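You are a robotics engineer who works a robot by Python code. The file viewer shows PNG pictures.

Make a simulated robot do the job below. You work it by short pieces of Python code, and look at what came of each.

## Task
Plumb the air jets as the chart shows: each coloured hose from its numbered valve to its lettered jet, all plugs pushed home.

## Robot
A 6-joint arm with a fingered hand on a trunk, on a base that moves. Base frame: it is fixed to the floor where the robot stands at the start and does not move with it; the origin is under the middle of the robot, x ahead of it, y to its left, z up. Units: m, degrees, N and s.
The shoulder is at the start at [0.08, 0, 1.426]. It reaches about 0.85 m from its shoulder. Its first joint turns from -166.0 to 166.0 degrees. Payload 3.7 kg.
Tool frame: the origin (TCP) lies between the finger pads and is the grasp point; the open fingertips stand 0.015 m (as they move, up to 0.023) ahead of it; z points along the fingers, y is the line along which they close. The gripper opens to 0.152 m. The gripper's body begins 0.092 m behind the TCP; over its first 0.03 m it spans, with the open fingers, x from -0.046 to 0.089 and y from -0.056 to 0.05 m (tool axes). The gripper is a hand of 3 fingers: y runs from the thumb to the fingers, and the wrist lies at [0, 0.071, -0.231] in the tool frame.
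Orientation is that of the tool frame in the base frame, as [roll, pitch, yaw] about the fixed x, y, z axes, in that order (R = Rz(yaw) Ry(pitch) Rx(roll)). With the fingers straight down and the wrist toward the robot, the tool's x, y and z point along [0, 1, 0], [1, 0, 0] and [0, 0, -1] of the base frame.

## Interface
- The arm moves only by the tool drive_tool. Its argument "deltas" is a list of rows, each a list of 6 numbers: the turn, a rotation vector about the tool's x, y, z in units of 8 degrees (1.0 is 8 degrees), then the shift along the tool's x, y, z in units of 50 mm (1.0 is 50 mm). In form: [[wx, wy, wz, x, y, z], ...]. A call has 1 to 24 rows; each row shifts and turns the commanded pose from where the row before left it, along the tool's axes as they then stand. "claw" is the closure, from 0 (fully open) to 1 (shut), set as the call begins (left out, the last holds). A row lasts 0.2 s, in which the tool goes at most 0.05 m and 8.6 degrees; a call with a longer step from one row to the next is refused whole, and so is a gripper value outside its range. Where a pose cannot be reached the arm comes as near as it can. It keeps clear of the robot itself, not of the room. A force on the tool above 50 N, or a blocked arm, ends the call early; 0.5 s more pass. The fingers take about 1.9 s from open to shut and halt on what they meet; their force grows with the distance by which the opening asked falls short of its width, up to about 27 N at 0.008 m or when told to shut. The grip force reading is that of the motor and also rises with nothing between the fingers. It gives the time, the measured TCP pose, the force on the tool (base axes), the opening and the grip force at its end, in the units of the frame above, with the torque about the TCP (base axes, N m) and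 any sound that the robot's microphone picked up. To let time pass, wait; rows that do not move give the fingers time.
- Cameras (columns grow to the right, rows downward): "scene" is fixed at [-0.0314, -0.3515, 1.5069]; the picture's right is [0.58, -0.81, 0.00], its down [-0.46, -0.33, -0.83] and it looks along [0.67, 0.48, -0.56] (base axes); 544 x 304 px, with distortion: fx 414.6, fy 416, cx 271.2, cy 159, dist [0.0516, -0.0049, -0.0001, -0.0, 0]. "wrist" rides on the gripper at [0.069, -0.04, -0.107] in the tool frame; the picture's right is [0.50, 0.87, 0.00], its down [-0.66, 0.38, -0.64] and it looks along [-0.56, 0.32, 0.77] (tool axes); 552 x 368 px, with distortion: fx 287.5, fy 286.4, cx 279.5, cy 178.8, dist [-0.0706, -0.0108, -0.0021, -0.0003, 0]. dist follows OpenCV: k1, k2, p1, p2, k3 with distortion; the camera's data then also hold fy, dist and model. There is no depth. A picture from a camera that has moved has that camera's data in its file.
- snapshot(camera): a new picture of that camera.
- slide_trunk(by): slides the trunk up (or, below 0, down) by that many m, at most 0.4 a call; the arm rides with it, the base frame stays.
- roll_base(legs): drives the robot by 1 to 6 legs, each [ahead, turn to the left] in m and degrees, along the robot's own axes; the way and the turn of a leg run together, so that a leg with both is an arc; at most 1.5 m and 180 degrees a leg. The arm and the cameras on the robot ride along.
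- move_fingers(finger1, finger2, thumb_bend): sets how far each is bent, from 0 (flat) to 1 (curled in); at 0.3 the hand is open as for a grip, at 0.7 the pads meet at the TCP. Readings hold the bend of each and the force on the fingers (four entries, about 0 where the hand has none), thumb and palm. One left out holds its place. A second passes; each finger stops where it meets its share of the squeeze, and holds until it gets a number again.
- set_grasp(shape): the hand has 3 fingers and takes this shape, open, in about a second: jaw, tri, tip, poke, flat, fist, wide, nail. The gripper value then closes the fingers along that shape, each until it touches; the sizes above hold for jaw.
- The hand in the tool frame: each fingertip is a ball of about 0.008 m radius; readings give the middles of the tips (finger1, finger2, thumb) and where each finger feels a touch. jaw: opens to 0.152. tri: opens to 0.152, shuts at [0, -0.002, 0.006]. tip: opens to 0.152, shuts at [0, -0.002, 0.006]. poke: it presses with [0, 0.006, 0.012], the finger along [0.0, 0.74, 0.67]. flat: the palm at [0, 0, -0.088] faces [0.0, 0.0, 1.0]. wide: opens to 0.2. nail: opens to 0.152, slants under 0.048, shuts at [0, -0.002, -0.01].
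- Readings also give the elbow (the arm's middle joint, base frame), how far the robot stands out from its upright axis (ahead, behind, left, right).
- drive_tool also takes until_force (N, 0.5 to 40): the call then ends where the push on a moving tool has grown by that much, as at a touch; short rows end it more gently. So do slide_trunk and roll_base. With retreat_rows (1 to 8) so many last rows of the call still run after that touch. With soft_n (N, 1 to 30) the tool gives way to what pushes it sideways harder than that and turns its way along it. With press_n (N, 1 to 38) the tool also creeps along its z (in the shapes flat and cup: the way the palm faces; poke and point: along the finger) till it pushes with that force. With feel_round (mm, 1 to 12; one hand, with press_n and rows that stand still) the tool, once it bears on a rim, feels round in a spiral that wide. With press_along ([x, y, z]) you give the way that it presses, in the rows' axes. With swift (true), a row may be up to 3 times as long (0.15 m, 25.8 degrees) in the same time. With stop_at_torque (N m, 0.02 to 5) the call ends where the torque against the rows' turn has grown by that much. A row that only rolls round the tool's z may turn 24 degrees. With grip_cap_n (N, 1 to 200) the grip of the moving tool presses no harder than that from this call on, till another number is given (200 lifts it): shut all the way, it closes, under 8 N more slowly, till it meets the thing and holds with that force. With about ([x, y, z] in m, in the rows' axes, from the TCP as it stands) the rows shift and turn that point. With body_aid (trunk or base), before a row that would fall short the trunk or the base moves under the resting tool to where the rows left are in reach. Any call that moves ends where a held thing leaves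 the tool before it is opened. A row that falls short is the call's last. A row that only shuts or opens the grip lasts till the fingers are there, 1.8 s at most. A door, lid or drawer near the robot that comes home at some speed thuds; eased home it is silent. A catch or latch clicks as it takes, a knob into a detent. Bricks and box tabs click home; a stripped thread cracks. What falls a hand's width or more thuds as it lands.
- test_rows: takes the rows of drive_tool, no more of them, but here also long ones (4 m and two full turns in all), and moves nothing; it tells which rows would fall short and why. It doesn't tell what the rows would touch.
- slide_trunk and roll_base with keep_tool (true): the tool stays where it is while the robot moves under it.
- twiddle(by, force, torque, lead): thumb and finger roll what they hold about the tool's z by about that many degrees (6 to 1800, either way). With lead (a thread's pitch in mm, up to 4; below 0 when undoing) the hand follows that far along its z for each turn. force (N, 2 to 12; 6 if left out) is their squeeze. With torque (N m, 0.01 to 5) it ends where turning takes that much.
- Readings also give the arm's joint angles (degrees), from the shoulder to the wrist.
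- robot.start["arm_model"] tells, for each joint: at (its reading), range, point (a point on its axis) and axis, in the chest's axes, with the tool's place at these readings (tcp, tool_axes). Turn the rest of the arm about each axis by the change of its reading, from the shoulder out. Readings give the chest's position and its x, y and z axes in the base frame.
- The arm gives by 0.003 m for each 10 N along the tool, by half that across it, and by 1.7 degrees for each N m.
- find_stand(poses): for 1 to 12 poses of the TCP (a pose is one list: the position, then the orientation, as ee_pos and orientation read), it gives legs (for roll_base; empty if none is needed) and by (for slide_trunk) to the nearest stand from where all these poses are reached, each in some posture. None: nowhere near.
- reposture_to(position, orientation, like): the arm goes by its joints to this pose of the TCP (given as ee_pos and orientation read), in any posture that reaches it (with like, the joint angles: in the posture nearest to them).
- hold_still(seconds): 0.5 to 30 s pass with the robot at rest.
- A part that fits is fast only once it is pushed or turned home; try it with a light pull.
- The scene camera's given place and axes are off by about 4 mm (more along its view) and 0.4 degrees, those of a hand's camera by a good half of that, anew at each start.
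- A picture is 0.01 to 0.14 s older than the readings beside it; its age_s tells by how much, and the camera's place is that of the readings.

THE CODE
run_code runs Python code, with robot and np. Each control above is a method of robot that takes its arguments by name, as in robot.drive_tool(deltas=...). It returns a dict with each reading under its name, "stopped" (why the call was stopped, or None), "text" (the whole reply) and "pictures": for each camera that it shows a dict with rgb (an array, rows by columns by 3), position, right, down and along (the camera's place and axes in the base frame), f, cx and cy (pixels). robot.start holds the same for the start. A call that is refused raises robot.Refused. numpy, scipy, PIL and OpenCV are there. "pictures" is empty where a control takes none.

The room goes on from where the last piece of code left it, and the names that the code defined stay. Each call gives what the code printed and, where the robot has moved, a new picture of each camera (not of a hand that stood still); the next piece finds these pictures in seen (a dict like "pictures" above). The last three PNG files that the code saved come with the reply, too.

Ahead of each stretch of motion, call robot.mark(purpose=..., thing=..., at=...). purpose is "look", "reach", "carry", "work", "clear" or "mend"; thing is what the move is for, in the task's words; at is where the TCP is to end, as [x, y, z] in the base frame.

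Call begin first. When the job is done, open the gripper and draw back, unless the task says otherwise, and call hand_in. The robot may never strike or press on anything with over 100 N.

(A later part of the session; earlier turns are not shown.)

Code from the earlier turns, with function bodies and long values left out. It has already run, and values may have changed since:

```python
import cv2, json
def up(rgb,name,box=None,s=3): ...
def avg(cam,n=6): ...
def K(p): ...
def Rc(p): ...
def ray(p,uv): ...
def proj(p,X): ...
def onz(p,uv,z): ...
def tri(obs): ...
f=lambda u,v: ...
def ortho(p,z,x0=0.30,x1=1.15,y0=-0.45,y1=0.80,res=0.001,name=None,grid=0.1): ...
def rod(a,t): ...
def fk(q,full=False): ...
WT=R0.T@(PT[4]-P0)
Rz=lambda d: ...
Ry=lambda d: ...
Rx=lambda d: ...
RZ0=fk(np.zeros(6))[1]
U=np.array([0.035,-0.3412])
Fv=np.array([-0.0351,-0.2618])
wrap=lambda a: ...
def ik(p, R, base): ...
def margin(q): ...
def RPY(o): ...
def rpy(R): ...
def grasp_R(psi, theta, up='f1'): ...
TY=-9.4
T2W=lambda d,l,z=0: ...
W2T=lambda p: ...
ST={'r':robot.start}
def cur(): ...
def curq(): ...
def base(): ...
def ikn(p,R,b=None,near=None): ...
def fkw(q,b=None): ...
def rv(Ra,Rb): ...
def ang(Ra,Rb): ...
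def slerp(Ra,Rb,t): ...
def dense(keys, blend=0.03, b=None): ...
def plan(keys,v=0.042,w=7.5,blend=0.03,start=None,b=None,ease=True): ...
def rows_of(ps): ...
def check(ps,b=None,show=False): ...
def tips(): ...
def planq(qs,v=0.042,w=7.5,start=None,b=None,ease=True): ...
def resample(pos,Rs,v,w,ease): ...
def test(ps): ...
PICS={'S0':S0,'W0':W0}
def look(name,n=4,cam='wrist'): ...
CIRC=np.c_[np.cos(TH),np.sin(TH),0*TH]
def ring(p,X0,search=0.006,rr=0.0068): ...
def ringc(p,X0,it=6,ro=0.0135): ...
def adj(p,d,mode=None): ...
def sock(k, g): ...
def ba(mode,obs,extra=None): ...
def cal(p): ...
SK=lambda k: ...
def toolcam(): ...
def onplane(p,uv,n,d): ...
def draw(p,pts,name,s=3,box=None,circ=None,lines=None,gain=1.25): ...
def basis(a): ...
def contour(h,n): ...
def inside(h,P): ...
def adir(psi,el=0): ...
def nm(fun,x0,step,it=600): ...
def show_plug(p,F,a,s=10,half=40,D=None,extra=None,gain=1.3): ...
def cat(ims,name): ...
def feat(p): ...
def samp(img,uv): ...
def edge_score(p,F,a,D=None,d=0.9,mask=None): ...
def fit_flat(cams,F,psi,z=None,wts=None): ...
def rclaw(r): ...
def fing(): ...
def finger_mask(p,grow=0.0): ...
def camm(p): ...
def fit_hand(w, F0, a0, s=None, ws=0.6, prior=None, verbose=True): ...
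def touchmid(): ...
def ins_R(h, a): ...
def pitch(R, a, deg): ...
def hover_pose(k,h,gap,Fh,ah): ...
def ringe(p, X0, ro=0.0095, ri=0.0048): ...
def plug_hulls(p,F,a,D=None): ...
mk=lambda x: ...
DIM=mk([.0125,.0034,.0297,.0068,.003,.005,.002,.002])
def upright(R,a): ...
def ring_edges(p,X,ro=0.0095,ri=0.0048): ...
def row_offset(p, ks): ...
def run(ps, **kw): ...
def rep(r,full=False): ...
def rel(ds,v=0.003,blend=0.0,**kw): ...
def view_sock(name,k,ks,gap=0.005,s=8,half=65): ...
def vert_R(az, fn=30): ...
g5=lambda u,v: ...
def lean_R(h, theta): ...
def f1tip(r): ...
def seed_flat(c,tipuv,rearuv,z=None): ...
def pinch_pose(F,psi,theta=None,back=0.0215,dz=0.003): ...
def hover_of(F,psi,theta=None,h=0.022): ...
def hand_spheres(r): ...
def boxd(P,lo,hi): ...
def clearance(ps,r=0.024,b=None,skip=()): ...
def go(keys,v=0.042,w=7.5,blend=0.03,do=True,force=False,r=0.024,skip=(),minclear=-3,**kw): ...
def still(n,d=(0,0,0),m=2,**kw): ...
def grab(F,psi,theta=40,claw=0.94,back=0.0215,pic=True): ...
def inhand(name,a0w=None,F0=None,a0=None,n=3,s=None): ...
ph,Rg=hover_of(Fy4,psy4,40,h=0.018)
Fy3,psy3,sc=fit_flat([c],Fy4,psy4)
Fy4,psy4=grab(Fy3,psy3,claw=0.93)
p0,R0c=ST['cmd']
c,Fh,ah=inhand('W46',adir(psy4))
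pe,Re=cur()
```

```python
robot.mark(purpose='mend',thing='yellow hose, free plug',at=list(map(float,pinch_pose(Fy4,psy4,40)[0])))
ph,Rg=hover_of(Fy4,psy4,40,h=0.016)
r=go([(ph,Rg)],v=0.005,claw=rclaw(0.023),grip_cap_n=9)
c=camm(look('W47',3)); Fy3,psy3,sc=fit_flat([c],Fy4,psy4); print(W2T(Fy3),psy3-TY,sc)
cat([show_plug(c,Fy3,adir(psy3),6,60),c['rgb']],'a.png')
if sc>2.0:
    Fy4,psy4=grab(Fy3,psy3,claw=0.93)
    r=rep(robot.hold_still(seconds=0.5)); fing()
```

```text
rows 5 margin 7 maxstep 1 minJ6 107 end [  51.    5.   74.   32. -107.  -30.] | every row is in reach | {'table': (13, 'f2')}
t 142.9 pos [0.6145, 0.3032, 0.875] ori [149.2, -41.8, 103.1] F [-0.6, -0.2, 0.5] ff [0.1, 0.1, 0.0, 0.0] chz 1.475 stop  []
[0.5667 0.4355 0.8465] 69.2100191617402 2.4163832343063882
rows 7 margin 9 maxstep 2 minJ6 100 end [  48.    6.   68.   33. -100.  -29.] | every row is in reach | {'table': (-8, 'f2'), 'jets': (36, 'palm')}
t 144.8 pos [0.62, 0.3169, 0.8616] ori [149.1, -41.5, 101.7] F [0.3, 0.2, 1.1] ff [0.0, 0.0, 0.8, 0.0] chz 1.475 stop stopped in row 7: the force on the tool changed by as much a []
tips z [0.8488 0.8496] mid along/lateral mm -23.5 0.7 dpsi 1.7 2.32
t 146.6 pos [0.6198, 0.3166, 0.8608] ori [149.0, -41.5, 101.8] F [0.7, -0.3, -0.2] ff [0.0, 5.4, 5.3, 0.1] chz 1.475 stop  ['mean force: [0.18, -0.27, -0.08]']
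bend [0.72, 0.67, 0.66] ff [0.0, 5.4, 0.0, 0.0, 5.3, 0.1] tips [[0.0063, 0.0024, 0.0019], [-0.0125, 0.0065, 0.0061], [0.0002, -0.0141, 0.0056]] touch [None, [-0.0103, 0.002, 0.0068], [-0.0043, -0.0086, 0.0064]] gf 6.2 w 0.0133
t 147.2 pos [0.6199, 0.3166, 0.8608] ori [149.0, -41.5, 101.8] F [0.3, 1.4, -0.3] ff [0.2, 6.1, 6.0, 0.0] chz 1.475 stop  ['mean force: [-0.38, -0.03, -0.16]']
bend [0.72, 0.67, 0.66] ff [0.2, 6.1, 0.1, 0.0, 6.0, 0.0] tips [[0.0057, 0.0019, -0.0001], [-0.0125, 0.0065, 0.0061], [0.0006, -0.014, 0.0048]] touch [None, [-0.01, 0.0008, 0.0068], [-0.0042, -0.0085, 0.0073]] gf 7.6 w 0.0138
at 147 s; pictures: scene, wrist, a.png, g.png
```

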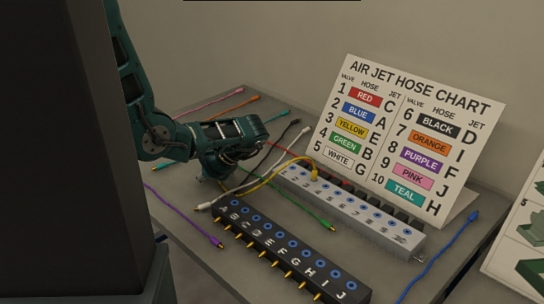

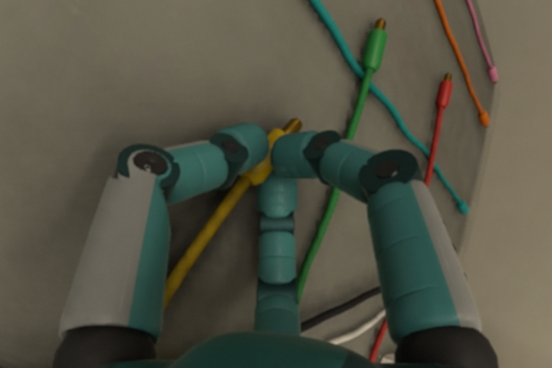

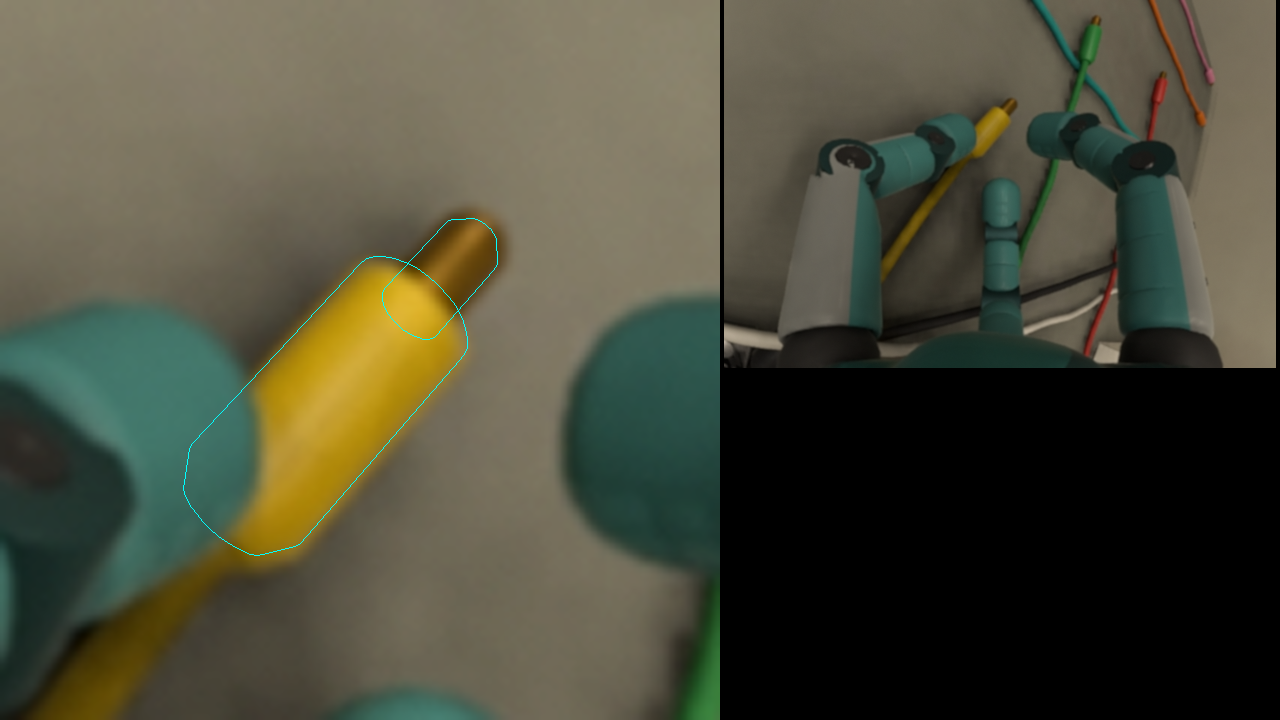

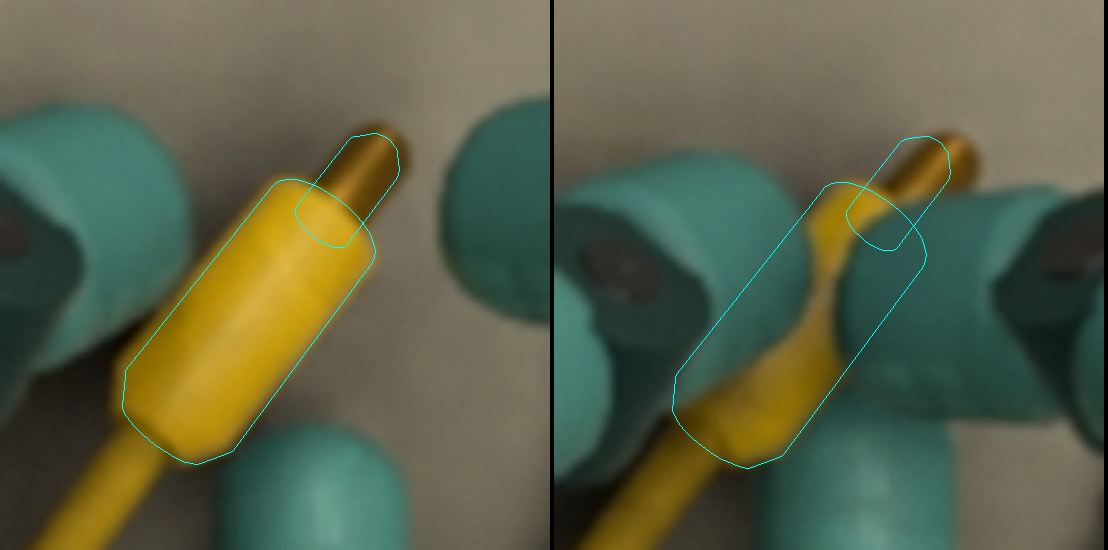

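```python
robot.mark(purpose='carry',thing='yellow hose to jet E',at=list(map(float,SK('E')+[0,0,0.05])))
p0,R0c=ST['cmd']; r=go([(p0+[0,0,0.02]-adir(psy4)*0.006,R0c)],v=0.008,force=True); fing()
if 'touch' in ST['r']:
    c,Fh,ah=inhand('W48',adir(psy4)); pe,Re=cur(); cat([show_plug(c,pe+Re@Fh,Re@ah,7,55),c['rgb']],'a.png')
    for h in (120,150,165,180,195):
        p,R=hover_pose('E',h,0.012,Fh,ah); print(h,ikn(p,R),ikn(SK('E')+[0,0,0.03],vert_R(h)),clearance([(p-[0,0,0.018],R)],0.014))
```

```text
rows 4 margin 9 maxstep 2 minJ6 101 end [  49.    4.   76.   34. -106.  -26.] | every row is in reach | {'table': (1, 'f2')}
t 148.2 pos [0.6169, 0.3115, 0.8808] ori [149.0, -41.5, 101.8] F [0.5, 0.7, 0.1] ff [1.3, 6.9, 7.4, 0.0] chz 1.475 stop  []
bend [0.73, 0.67, 0.66] ff [1.3, 6.9, 0.0, 0.1, 7.4, 0.0] tips [[0.0038, 0.0023, 0.0011], [-0.0125, 0.007, 0.0047], [0.0006, -0.014, 0.0048]] touch [[0.0014, 0.0004, 0.0104], [-0.0101, 0.001, 0.0063], [-0.0044, -0.0085, 0.0071]] gf 8.9 w 0.0129
Fh [0.0034 0.0025 0.0236] ah [0.5547 0.3409 0.759 ] back 0.0209 theta 40.6 world [0.5193 0.8545 0.0118]
120 [  37.9981  -15.011    98.4397  -66.941  -100.3221  -42.1912] [  66.7034   -0.2013   98.3539  -40.4635 -102.0739  -88.3032] {'table': (39, 'f1'), 'jets': (3, 'f1')}
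150 [ 56.5138 -29.6737 107.465  -72.48   -53.4438 -53.8013] [  67.5274   -6.2769  104.7898  -36.9767  -82.9963 -112.2266] {'table': (39, 'f1'), 'jets': (3, 'f1')}
165 [ 84.7955 -31.8694 108.3786 -54.2041 -13.8091 -85.6683] [  69.6276   -8.9396  107.3467  -31.5046  -73.3427 -126.436 ] {'table': (39, 'f1'), 'jets': (3, 'f1')}
180 [109.7511 -28.1195 106.7483  66.1895 -28.5399 142.3108] [  72.9042  -11.0096  109.2237  -22.6741  -64.8704 -143.5678] {'table': (39, 'f1'), 'jets': (3, 'f1')}
195 [120.4579 -20.9377 102.6943  69.5913 -53.2465 132.1709] [  77.1298  -12.2349  110.2892  -10.1738  -59.2706 -164.194 ] {'table': (39, 'f1'), 'jets': (3, 'f1')}
at 148 s; pictures: scene, wrist, a.png
```

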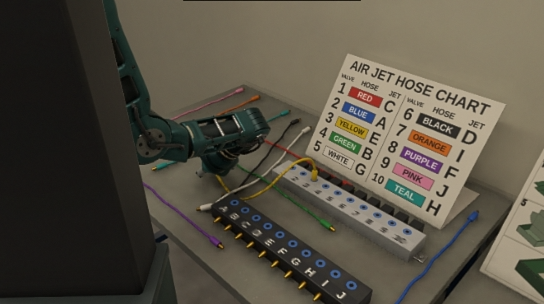

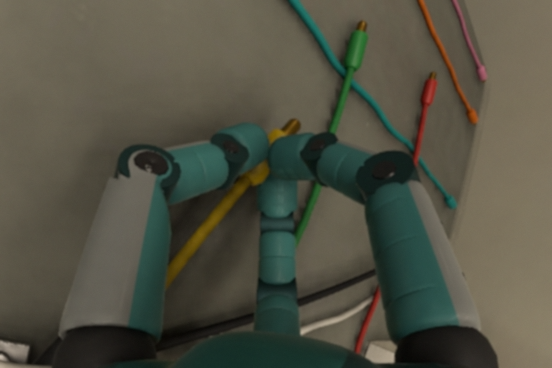

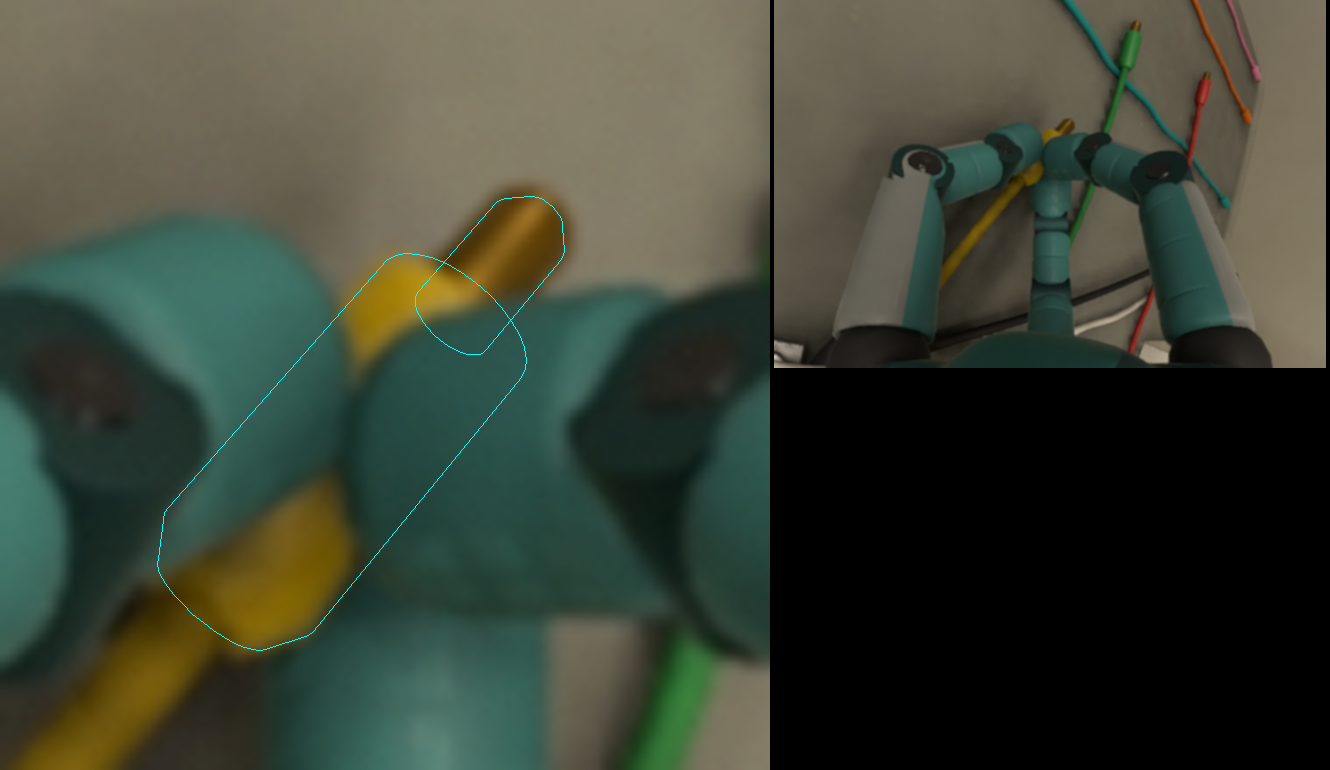

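```python
p,R=hover_pose('E',130,0.008,Fh,ah); p0,R0c=ST['cmd']
r=go([(T2W(0.53,0.36,0.95),None),(T2W(0.50,0.17,0.96),None),(p+[0,0,0.02],R),(p,R)],v=0.035,w=6.5,blend=0.06,r=0.014); fing()
def align(name,k,ks,gap=None):
    global Fh,ah
    c,Fh,ah=inhand(name,F0=Fh,a0=ah); pe,Re=cur(); x,v=row_offset(c,ks); X=SK(k)+x; tip=pe+Re@(Fh+ah*DIM['lb'])
    print('row off',np.round(x*1e3,1),round(v/len(ks),2),'tip rel mm',np.round((tip-X)*1e3,1))
    cat([show_plug(c,pe+Re@Fh,Re@ah,7,55,extra=[X+CIRC*0.0095,[tip,tip-[0,0,tip[2]-X[2]]]]),cv2.resize(c['rgb'],None,fx=1.8,fy=1.8)],'a.png'); return c,X
c,X=align('W49','E',['D','E','F'])
```

```text
rows 19 margin -14 maxstep 9 minJ6 88 end [ 40. -20. 101. -69. -88. -44.] | would fall short: row 3, 4, 5, 6, 7 (row 3: joint 5 at its end (1 is at the shoulder); short by 0.015 m and 4.0 degrees; another posture of the arm reaches the last pose; with body_aid the robot looks for a place from which the rows are in reach) | {'table': (29, 'th'), 'jets': (17, 'f1')}
Traceback (most recent call last):
  File "code79", line 3, in <module>
    r=go([(T2W(0.53,0.36,0.95),None),(T2W(0.50,0.17,0.96),None),(p+[0,0,0.02],R),(p,R)],v=0.035,w=6.5,blend=0.06,r=0.014); fing()
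  File "code69", line 34, in go
    if not force and (not t.startswith('every') or any(x[0]<minclear for x in cl.values())): raise RuntimeError('path not safe')
                                                                                             ^^^^^^^^^^^^^^^^^^^^^^^^^^^^^^^^^^^
RuntimeError: path not safe
at 148 s; pictures: scene, wrist
```

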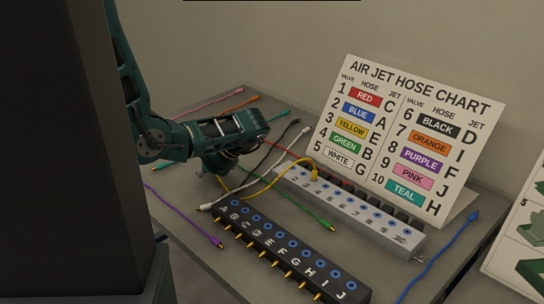

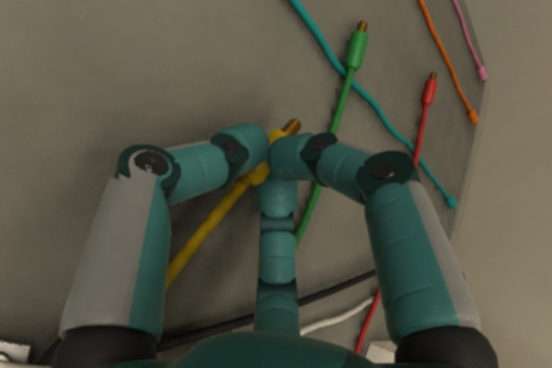

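```python
def fka(q,b):
    # analytic model matching ik()
    e=lambda v,a:np.array([v[0]*np.cos(a)-v[1]*np.sin(a),v[0]*np.sin(a)+v[1]*np.cos(a)])
    w=e(U,np.radians(q[1]))+e(Fv,np.radians(q[1]+q[2])); W=Rz(-q[0])@[w[0],0,w[1]]+np.array([0.08,0,0])
    R=Rz(-q[0])@Ry(-(q[1]+q[2]))@Rz(-q[3])@Ry(-q[4])@Rz(-q[5])@RZ0; Rb=Rz(b[2])
    return Rb@(W-R@WT)+np.array([b[0],b[1],b[3]]),Rb@R
def solve3(p,qw,q3,b):
    q=np.r_[q3,qw].astype(float)
    for it in range(25):
        e=p-fka(q,b)[0]
        if np.linalg.norm(e)<2e-5: break
        J=np.stack([(fka(q+np.eye(6)[i]*0.05,b)[0]-(p-e))/0.05 for i in range(3)],1)
        d=np.linalg.solve(J.T@J+1e-8*np.eye(3),J.T@e); q[:3]+=np.clip(d,-8,8); q[2]=max(q[2],14.5)
    return q
def dense(keys,blend=0.03,b=None):
    b=b or base()
    P=[np.array(k[0],float) for k in keys]; L=np.r_[0,np.cumsum([max(np.linalg.norm(P[i+1]-P[i]),1e-4) for i in range(len(P)-1)])]
    s=np.unique(np.round(np.r_[np.linspace(0,L[-1],150),np.concatenate([np.linspace(L[i],L[i+1],25) for i in range(len(P)-1)])],9))
    pos=np.stack([np.interp(s,L,np.array(P)[:,j]) for j in range(3)],1)
    for i in range(1,len(P)-1):
        bl=min(blend,0.5*(L[i]-L[i-1]),0.5*(L[i+1]-L[i]))
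        if bl<2e-3: continue
        a=P[i]+(P[i-1]-P[i])*bl/(L[i]-L[i-1]); c=P[i]+(P[i+1]-P[i])*bl/(L[i+1]-L[i])
        m=(s>L[i]-bl)&(s<L[i]+bl); t=((s[m]-L[i]+bl)/(2*bl))[:,None]
        pos[m]=(1-t)**2*a+2*t*(1-t)*P[i]+t*t*c
    ri=[i for i,k in enumerate(keys) if k[1] is not None]; Rs=[None]*len(s)
    for i,j in zip(ri[:-1],ri[1:]):
        Ra,Rb=keys[i][1],keys[j][1]; qa=qb=None; idx=np.where((s>=L[i]-2e-9)&(s<=L[j]+2e-9))[0]
        if ang(Ra,Rb)>58: qa,qb=ikn(pos[idx[0]],Ra,b),ikn(pos[idx[-1]],Rb,b)
        q=qa
        for n in idx:
            t=float(np.clip((s[n]-L[i])/(L[j]-L[i]),0,1))
            if qa is None or qb is None: Rs[n]=slerp(Ra,Rb,t)
            else: q=solve3(pos[n],qa[3:]+(qb[3:]-qa[3:])*t,q[:3],b); Rs[n]=fka(q,b)[1]
        Rs[idx[0]]=Ra; Rs[idx[-1]]=Rb
    return pos,Rs
print(fka(ikn(*cur()),base())[0]-cur()[0],ang(fka(ikn(*cur()),base())[1],cur()[1]))
keys=[(T2W(0.54,0.37,0.94),None),(T2W(0.51,0.17,0.96),None),(p+[0,0,0.02],R),(p,R)]
ps=go(keys,v=0.035,w=6.5,blend=0.06,r=0.014,do=False); check(ps,show=True)
```

```text
[0. 0. 0.] 1.4185541887316455e-14
rows 21 margin 9 maxstep 8 minJ6 88 end [ 40. -20. 101. -69. -88. -44.] | every row is in reach | {'table': (25, 'th'), 'jets': (17, 'f1')}
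[[  49.    4.   76.   34. -106.  -26.]
 [  48.    2.   81.   32. -106.  -26.]
 [  48.   -2.   88.   28. -105.  -27.]
 [  47.   -5.   96.   25. -105.  -28.]
 [  46.   -8.  102.   21. -104.  -29.]
 [  45.  -11.  108.   16. -103.  -30.]
 [  44.  -13.  114.   11. -102.  -31.]
 [  43.  -15.  118.    5. -102.  -32.]
 [  42.  -17.  120.   -1. -101.  -33.]
 [  42.  -19.  122.   -7. -100.  -35.]
 [  41.  -20.  124.  -13.  -99.  -36.]
 [  40.  -21.  124.  -20.  -98.  -37.]
 [  40.  -22.  125.  -26.  -97.  -39.]
 [  39.  -23.  125.  -32.  -96.  -40.]
 [  39.  -23.  124.  -38.  -95.  -41.]
 [  39.  -23.  122.  -44.  -94.  -43.]
 [  39.  -23.  120.  -50.  -93.  -44.]
 [  39.  -23.  117.  -55.  -93.  -45.]
 [  39.  -22.  113.  -60.  -92.  -46.]
 [  39.  -22.  109.  -65.  -91.  -47.]
 [  40.  -21.  104.  -69.  -89.  -47.]
 [  40.  -20.  101.  -69.  -88.  -44.]]
at 148 s; pictures: scene, wrist
```

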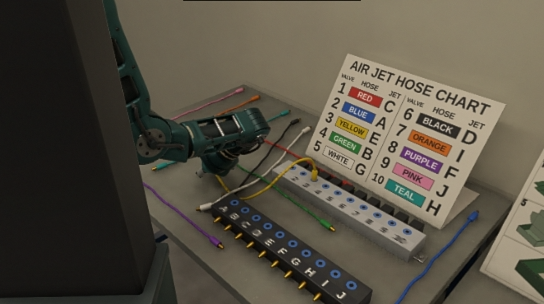

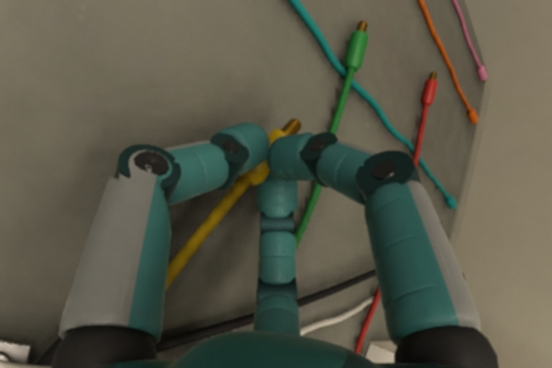

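```python
import inspect
print(len(ps), np.round(ps[0][0],4), np.round(ps[-1][0],4)); print(np.round(cur()[0],4), np.round(ST['cmd'][0],4))
print([np.round(k[0],3) for k in keys])
print(DIM)
```

```text
22 [0.6172 0.3135 0.8796] [0.4985 0.0208 0.9166]
[0.6169 0.3115 0.8808] [0.6172 0.3135 0.8796]
[array([0.593, 0.277, 0.94 ]), array([0.531, 0.084, 0.96 ]), array([0.498, 0.021, 0.937]), array([0.498, 0.021, 0.917])]
{'lb': 0.0125, 'rb': 0.0034, 'L': 0.0297, 'R': 0.0068, 'ch': 0.003, 'rr': 0.005, 'tc': 0.002, 'rt': 0.002}
at 148 s; pictures: none, as the robot has not moved
```

```python
def align(name,k,ks):
    global Fh,ah
    c,Fh,ah=inhand(name,F0=Fh,a0=ah); pe,Re=cur(); x,v=row_offset(c,ks); X=SK(k)+x; tip=pe+Re@(Fh+ah*DIM['lb'])
    print('row off',np.round(x*1e3,1),round(v/len(ks),2),'tip rel mm',np.round((tip-X)*1e3,1))
    cat([show_plug(c,pe+Re@Fh,Re@ah,7,55,extra=[X+CIRC*0.0095,[tip,tip-[0,0,tip[2]-X[2]]]]),cv2.resize(c['rgb'],None,fx=1.8,fy=1.8)],'a.png'); return c,X
robot.mark(purpose='carry',thing='yellow hose plug to jet E',at=list(map(float,ps[-1][0])))
r=run(ps)
rep(r,True)
```

```text
t 150.4 pos [0.5907, 0.2651, 0.9374] ori [136.7, -8.6, 116.0] F [-0.7, -0.7, -0.2] ff [0.1, 0.0, 0.1, 0.0] chz 1.474 stop stopped in row 8: the held thing left the tool; the commande ['heard: thud']
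time_s: 150.4
ee_pos: [0.5907, 0.2651, 0.9374]
orientation: [136.7, -8.6, 116.0]
force: [-0.7, -0.7, -0.2]
wrist_torque: [0.02, 0.02, 0.03]
grip_width: 0.0104
finger_force: 0.1
shape: jaw
bend: [0.68, 0.68, 0.67]
finger forces: [0.1, 0.0, 0.0, 0.0, 0.1, 0.0]
fingertips: [[0.0106, 0.0059, 0.0057], [-0.0113, 0.0066, 0.0068], [0.0004, -0.0142, 0.006]]
joint angles: [43.5, -13.6, 0.0, 115.2, 9.3, -103.2, -30.9]
elbow: [0.247, 0.2246, 1.1326]
joints allow a turn about the tool's z of: [210.0, -50.0]
trunk travel left (down, up): [-0.835, 0.005]
robot x, y, heading: [0.2286, 0.1678, 36.3]
stands out: [0.374, 0.268, 0.304, 0.304]
chest position: [0.2286, 0.1672, 1.474]
chest axes: [[0.8048, 0.5936, -0.0008], [-0.5936, 0.8048, 0.0006], [0.001, 0.0, 1.0]]
heard: thud
stopped in row 8: the held thing left the tool; the commanded pose is now the measured one
at 150 s; pictures: scene, wrist
```

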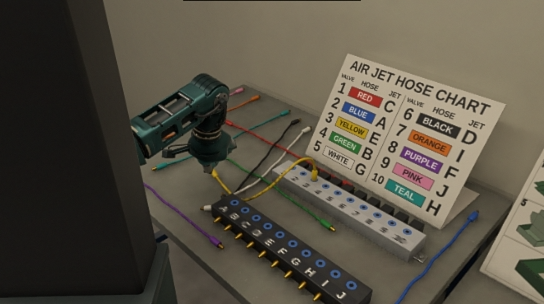

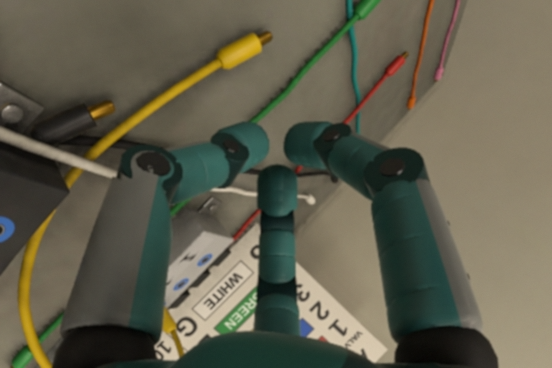

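```python
w=look('w100',4); s=look('s100',4,'scene')
print(type(w), w.keys())
cat([cv2.resize(w['rgb'],None,fx=2.6,fy=2.6,interpolation=cv2.INTER_CUBIC)],'a.png')
cat([cv2.resize(s['rgb'][90:290,120:420],None,fx=5,fy=5,interpolation=cv2.INTER_CUBIC)],'b.png')
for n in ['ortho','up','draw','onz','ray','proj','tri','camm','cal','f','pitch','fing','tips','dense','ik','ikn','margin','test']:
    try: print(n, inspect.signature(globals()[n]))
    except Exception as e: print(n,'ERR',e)
```

```text
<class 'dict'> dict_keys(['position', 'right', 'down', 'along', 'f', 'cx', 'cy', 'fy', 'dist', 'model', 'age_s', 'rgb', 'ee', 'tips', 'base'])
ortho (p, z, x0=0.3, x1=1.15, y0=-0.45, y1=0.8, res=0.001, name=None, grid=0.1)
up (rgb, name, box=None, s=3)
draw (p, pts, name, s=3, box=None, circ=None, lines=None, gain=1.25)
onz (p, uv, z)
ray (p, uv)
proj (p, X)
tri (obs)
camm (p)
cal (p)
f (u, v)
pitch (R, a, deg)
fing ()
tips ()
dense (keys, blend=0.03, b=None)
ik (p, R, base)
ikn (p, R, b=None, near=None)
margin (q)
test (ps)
at 150 s; pictures: a.png, b.png
```

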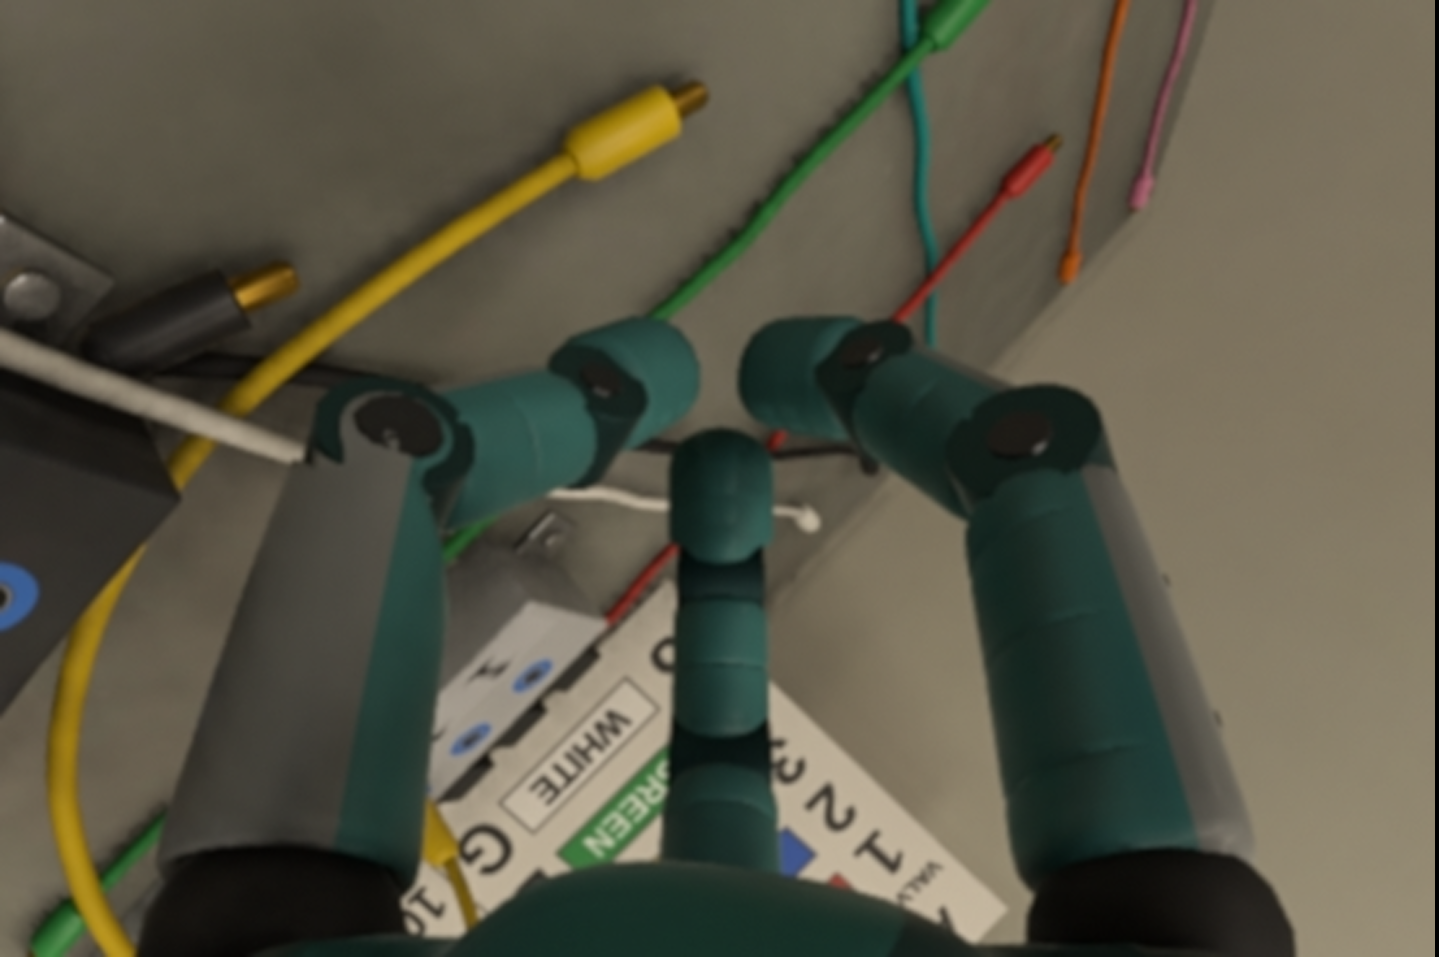

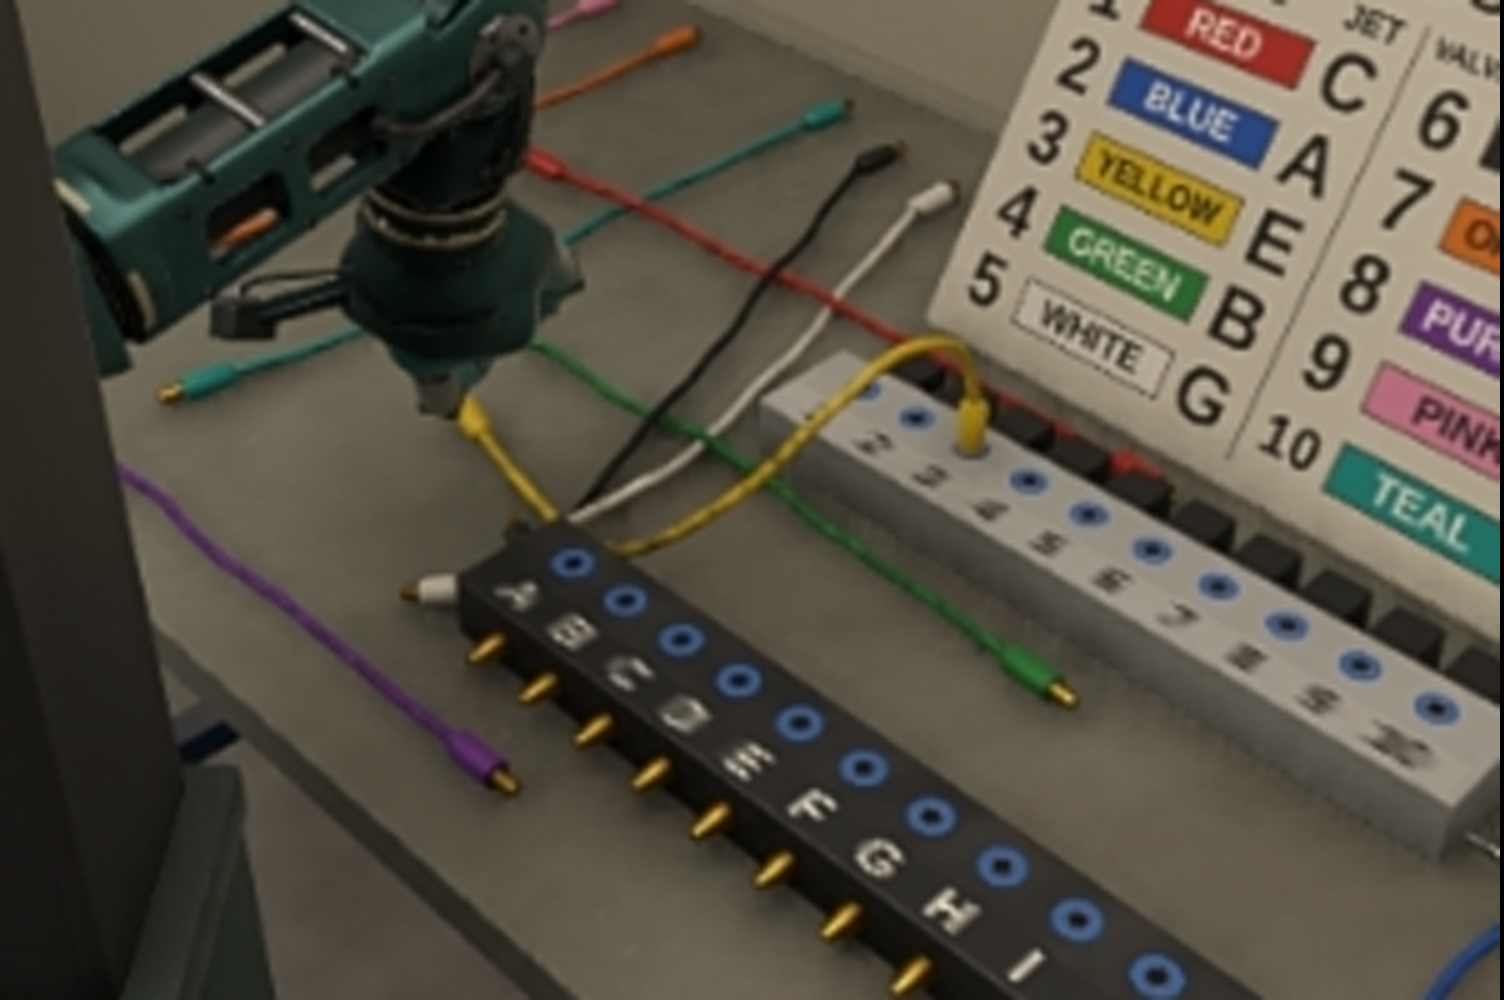

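```python
print(list(PICS.keys())[-14:]); print(ST.keys())
for k in list(PICS.keys())[-10:]:
    p=PICS[k]
    print(k, np.round(p['ee'][0],4) if 'ee' in p else None, np.round(np.array(p['tips'])*1e3,1).tolist() if p.get('tips') is not None else None)
import dis
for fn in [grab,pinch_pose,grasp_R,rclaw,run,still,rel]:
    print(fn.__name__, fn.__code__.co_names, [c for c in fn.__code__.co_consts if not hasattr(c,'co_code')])
```

```text
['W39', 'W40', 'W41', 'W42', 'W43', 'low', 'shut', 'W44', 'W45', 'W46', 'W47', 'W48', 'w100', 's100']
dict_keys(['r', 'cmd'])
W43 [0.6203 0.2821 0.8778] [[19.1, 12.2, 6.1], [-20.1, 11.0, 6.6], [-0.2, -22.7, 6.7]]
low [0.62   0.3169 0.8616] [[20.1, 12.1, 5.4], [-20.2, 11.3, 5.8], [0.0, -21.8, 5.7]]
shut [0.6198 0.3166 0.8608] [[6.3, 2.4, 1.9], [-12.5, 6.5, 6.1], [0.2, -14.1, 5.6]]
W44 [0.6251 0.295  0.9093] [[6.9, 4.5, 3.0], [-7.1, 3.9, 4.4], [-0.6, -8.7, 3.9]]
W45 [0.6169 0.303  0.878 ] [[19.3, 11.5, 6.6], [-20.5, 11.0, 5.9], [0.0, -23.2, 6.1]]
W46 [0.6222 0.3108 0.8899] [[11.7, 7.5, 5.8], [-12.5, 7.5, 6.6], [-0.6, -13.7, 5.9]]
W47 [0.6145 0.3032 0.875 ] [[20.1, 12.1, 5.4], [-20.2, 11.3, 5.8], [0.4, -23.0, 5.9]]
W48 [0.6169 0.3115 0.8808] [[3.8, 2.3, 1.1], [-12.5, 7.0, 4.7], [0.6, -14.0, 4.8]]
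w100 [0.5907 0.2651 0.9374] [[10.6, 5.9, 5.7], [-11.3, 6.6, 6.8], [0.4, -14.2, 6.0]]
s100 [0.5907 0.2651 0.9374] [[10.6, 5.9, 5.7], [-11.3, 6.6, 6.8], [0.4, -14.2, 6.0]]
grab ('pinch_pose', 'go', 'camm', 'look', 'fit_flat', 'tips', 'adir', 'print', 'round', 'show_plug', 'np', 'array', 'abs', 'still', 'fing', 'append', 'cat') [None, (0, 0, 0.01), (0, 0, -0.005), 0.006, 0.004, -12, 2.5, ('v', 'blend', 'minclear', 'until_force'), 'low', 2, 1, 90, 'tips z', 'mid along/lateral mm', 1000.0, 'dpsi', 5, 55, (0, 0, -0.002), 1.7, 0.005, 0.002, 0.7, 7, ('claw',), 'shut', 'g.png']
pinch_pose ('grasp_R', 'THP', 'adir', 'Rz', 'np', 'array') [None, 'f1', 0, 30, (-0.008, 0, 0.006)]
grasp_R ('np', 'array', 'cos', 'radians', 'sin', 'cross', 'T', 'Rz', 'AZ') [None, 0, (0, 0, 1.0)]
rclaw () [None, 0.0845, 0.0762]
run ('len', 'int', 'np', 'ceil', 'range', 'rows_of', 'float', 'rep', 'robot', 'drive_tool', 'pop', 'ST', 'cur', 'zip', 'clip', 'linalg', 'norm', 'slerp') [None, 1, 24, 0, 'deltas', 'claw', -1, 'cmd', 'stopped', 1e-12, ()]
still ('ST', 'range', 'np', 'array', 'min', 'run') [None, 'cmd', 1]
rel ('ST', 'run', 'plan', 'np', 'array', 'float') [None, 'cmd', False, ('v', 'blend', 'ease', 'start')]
at 150 s; pictures: none, as the robot has not moved
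```

```python
for k in list(PICS.keys()):
    p=PICS[k]
    if p.get('tips') is None or not k.startswith(('W','w')): continue
    t=np.array(p['tips'])*1e3
    print(k, np.round(p['ee'][0],3), np.round(t,1).tolist(), 'd2t',round(np.linalg.norm(t[1]-t[2]),1))
print(robot.start['text'][:3000])
```

```text
W1 [0.577 0.201 0.979] [[28.5, 16.3, 5.8], [-28.1, 16.2, 5.4], [0.5, -32.9, 5.4]] d2t 56.8
W2 [ 0.565 -0.114  0.939] [[28.5, 16.3, 5.8], [-28.1, 16.2, 5.4], [0.5, -32.9, 5.4]] d2t 56.8
W3 [ 0.568 -0.117  0.878] [[18.4, 9.1, 4.8], [-18.1, 10.2, 4.9], [0.0, -23.2, 5.6]] d2t 38.0
W4 [ 0.57  -0.12   0.863] [[21.2, 11.3, 6.8], [-21.1, 11.5, 5.9], [-0.1, -23.1, 5.9]] d2t 40.5
W5 [ 0.568 -0.123  0.861] [[7.3, 3.6, 5.7], [-13.0, 7.9, 6.1], [0.5, -16.2, 5.4]] d2t 27.6
W6 [ 0.57  -0.123  0.861] [[4.5, 2.7, 4.7], [-9.5, 6.0, 6.3], [-0.6, -10.9, 2.8]] d2t 19.4
W7 [ 0.571 -0.122  0.885] [[2.9, 1.0, 3.7], [-9.5, 6.0, 6.3], [-0.1, -10.8, 3.7]] d2t 19.4
W8 [ 0.569 -0.116  0.885] [[-17.8, -9.6, -26.1], [-21.9, 12.9, 6.5], [-0.6, -25.3, 7.0]] d2t 43.7
W9 [ 0.572 -0.114  0.862] [[-18.9, -10.8, -47.7], [-18.0, 10.2, 6.7], [-0.2, -12.6, -1.1]] d2t 30.0
W10 [ 0.573 -0.114  0.869] [[-19.2, -11.4, -28.0], [-24.3, 13.9, 6.3], [0.1, -15.6, 6.0]] d2t 38.3
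W11 [ 0.572 -0.113  0.862] [[-18.7, -11.1, -47.7], [-11.4, 6.7, 6.8], [-0.7, -17.6, 6.9]] d2t 26.6
W12 [ 0.573 -0.116  0.905] [[-18.7, -11.1, -47.7], [-10.8, 5.6, 5.8], [-0.7, -17.6, 6.9]] d2t 25.3
W13 [ 0.573 -0.116  0.906] [[-18.7, -11.1, -47.7], [-7.3, 3.6, 5.1], [0.2, -18.3, 7.5]] d2t 23.3
W14 [ 0.55  -0.257  0.929] [[-18.7, -11.1, -47.7], [-7.3, 3.6, 5.1], [0.2, -18.3, 7.5]] d2t 23.3
W15 [0.707 0.04  0.92 ] [[-18.7, -11.1, -47.7], [-7.0, 4.5, 4.2], [0.2, -18.3, 7.5]] d2t 24.1
W16 [0.704 0.04  0.91 ] [[-18.7, -11.1, -47.7], [-7.0, 4.5, 4.2], [0.2, -18.3, 7.5]] d2t 24.1
W17 [0.705 0.041 0.895] [[-18.7, -11.1, -47.7], [-7.1, 4.0, 5.3], [0.4, -18.4, 7.3]] d2t 23.7
W18 [0.705 0.04  0.89 ] [[-18.7, -11.1, -47.7], [-7.7, 5.4, 4.5], [-0.2, -16.9, 6.7]] d2t 23.6
W19 [0.706 0.041 0.885] [[-18.7, -11.1, -47.7], [-20.1, 10.8, 5.4], [0.4, -18.3, 8.3]] d2t 35.7
W20 [0.706 0.046 0.921] [[-18.7, -11.1, -47.7], [-20.1, 11.4, 4.9], [-0.1, -16.7, 7.6]] d2t 34.6
W21 [0.706 0.046 0.922] [[-18.7, -11.1, -47.7], [-2.9, 1.8, 0.6], [-0.1, -16.7, 7.6]] d2t 20.0
W22 [0.705 0.049 0.913] [[-18.7, -11.1, -47.7], [-0.4, 0.8, -0.4], [-0.1, -19.0, 7.5]] d2t 21.3
W23 [0.705 0.043 0.92 ] [[-18.7, -11.1, -47.7], [-5.0, 3.2, 4.2], [-0.4, -19.4, 8.0]] d2t 23.4
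W24 [0.705 0.045 0.904] [[-18.7, -11.1, -47.7], [-5.9, 3.3, 4.8], [0.0, -21.6, 8.4]] d2t 25.8
W25 [0.704 0.045 0.902] [[-18.7, -11.1, -47.7], [-8.1, 5.1, 2.6], [-0.2, -35.4, 9.4]] d2t 41.8
W26 [0.71  0.042 0.905] [[-18.7, -11.1, -47.7], [-15.6, 10.9, 7.7], [0.8, -8.7, 5.1]] d2t 25.7
W27 [0.717 0.043 0.907] [[-18.7, -11.1, -47.7], [-18.3, 11.3, 10.6], [-0.4, -3.3, 2.7]] d2t 24.4
W28 [0.694 0.01  0.933] [[20.8, 12.5, 5.0], [-21.1, 11.9, 4.4], [-0.5, -28.8, 6.3]] d2t 45.7
W29 [0.714 0.053 0.903] [[24.9, 14.4, 6.2], [-23.1, 13.9, 5.6], [-0.5, -28.8, 6.3]] d2t 48.3
W30 [0.716 0.052 0.904] [[8.4, 5.4, 5.5], [-10.6, 6.0, 6.2], [0.7, -12.5, 5.6]] d2t 21.7
W31 [0.714 0.052 1.042] [[21.6, 11.9, 6.0], [-22.1, 12.8, 7.2], [0.2, -24.4, 5.9]] d2t 43.4
W32 [0.716 0.043 1.043] [[21.6, 11.9, 6.0], [-22.1, 12.8, 7.2], [0.2, -24.4, 5.9]] d2t 43.4
W33 [0.574 0.213 1.018] [[25.5, 15.2, 5.7], [-26.2, 14.8, 6.0], [0.4, -30.3, 5.0]] d2t 52.4
W34 [0.58  0.244 0.918] [[25.5, 15.2, 5.7], [-26.2, 14.8, 6.0], [0.4, -30.3, 5.0]] d2t 52.4
W35 [0.578 0.272 0.873] [[43.1, 25.6, 5.9], [-43.0, 25.0, 6.3], [-0.2, -50.4, 6.8]] d2t 86.7
W36 [0.57  0.302 0.873] [[43.1, 25.6, 5.9], [-43.0, 25.0, 6.3], [-0.2, -50.4, 6.8]] d2t 86.7
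W37 [0.593 0.336 0.871] [[43.1, 25.6, 5.9], [-43.0, 25.0, 6.3], [-0.2, -50.4, 6.8]] d2t 86.7
W38 [0.622 0.361 0.872] [[43.1, 25.6, 5.9], [-43.0, 25.0, 6.3], [-0.2, -50.4, 6.8]] d2t 86.7
W39 [0.619 0.28  0.88 ] [[19.6, 13.3, 6.0], [-20.1, 11.5, 6.0], [-0.2, -23.2, 6.8]] d2t 40.0
W40 [0.626 0.291 0.862] [[19.6, 13.3, 6.0], [-20.1, 11.5, 6.0], [-0.2, -23.2, 6.8]] d2t 40.0
W41 [0.627 0.291 0.861] [[8.4, 4.9, 2.7], [-13.1, 6.9, 6.2], [-0.1, -15.0, 6.4]] d2t 25.5
W42 [0.625 0.289 0.904] [[10.8, 5.9, 6.0], [-10.6, 6.1, 6.1], [-0.6, -12.1, 6.1]] d2t 20.8
W43 [0.62  0.282 0.878] [[19.1, 12.2, 6.1], [-20.1, 11.0, 6.6], [-0.2, -22.7, 6.7]] d2t 39.1
W44 [0.625 0.295 0.909] [[6.9, 4.5, 3.0], [-7.1, 3.9, 4.4], [-0.6, -8.7, 3.9]] d2t 14.2
W45 [0.617 0.303 0.878] [[19.3, 11.5, 6.6], [-20.5, 11.0, 5.9], [0.0, -23.2, 6.1]] d2t 39.9
W46 [0.622 0.311 0.89 ] [[11.7, 7.5, 5.8], [-12.5, 7.5, 6.6], [-0.6, -13.7, 5.9]] d2t 24.3
W47 [0.614 0.303 0.875] [[20.1, 12.1, 5.4], [-20.2, 11.3, 5.8], [0.4, -23.0, 5.9]] d2t 40.0
W48 [0.617 0.312 0.881] [[3.8, 2.3, 1.1], [-12.5, 7.0, 4.7], [0.6, -14.0, 4.8]] d2t 24.8
w100 [0.591 0.265 0.937] [[10.6, 5.9, 5.7], [-11.3, 6.6, 6.8], [0.4, -14.2, 6.0]] d2t 23.9
time_s: 0.0
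ee_pos: [0.3695, 0.4712, 1.0803]
orientation: [179.9, 0.0, 90.0]
force: [-0.8, 0.5, 0.8]
wrist_torque: [0.0, -0.02, 0.0]
grip_width: 0.1522
finger_force: 0.0
shape: jaw
bend: [0.3, 0.3, 0.3]
finger forces: [0.0, 0.0, 0.1, 0.0, 0.0, 0.0]
fingertips: [[0.0732, 0.0423, 0.0057], [-0.0729, 0.041, 0.006], [0.0002, -0.0847, 0.0055]]
joint angles: [-52.7, 68.6, 0.0, 24.1, 34.4, -115.2, 61.3]
elbow: [0.281, 0.263, 1.3332]
trunk travel left (down, up): [-0.786, 0.054]
robot x, y, heading: [0.0019, 0.0011, 0.0]
stands out: [0.501, 0.268, 0.568, 0.304]
chest position: [0.0004, 0.0004, 1.4272]
chest axes: [[1.0, 0.0, 0.0], [0.0, 1.0, -0.0002], [0.0, 0.0002, 1.0]]
at 150 s; pictures: none, as the robot has not moved
```

```python
c=camm(w)
o=seed_flat(c,np.array([708,93])/2.6,np.array([575,158])/2.6)
print(o)
F,psi=o[0],o[1]
print(W2T(F),psi-TY)
cs=camm(s)
cat([show_plug(c,F,adir(psi),8,55),show_plug(cs,F,adir(psi),8,55)],'a.png')
print(curq(), base())
for th in (40,):
    p,R=hover_of(F,psi,th); print(p, ikn(p,R))
```

```text
(array([0.623 , 0.3166, 0.8465]), np.float64(62.3034979104688), np.float64(2.4563339291910298))
[0.5629 0.4141 0.8465] 71.7034979104688
[  43.5  -13.6  115.2    9.3 -103.2  -30.9] (0.2286, 0.1672, np.float64(36.411541187843596), 1.474)
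[0.6086 0.2892 0.8815] [  53.2412    4.1618   75.9658   30.5855 -109.9446  -31.717 ]
at 150 s; pictures: a.png
```

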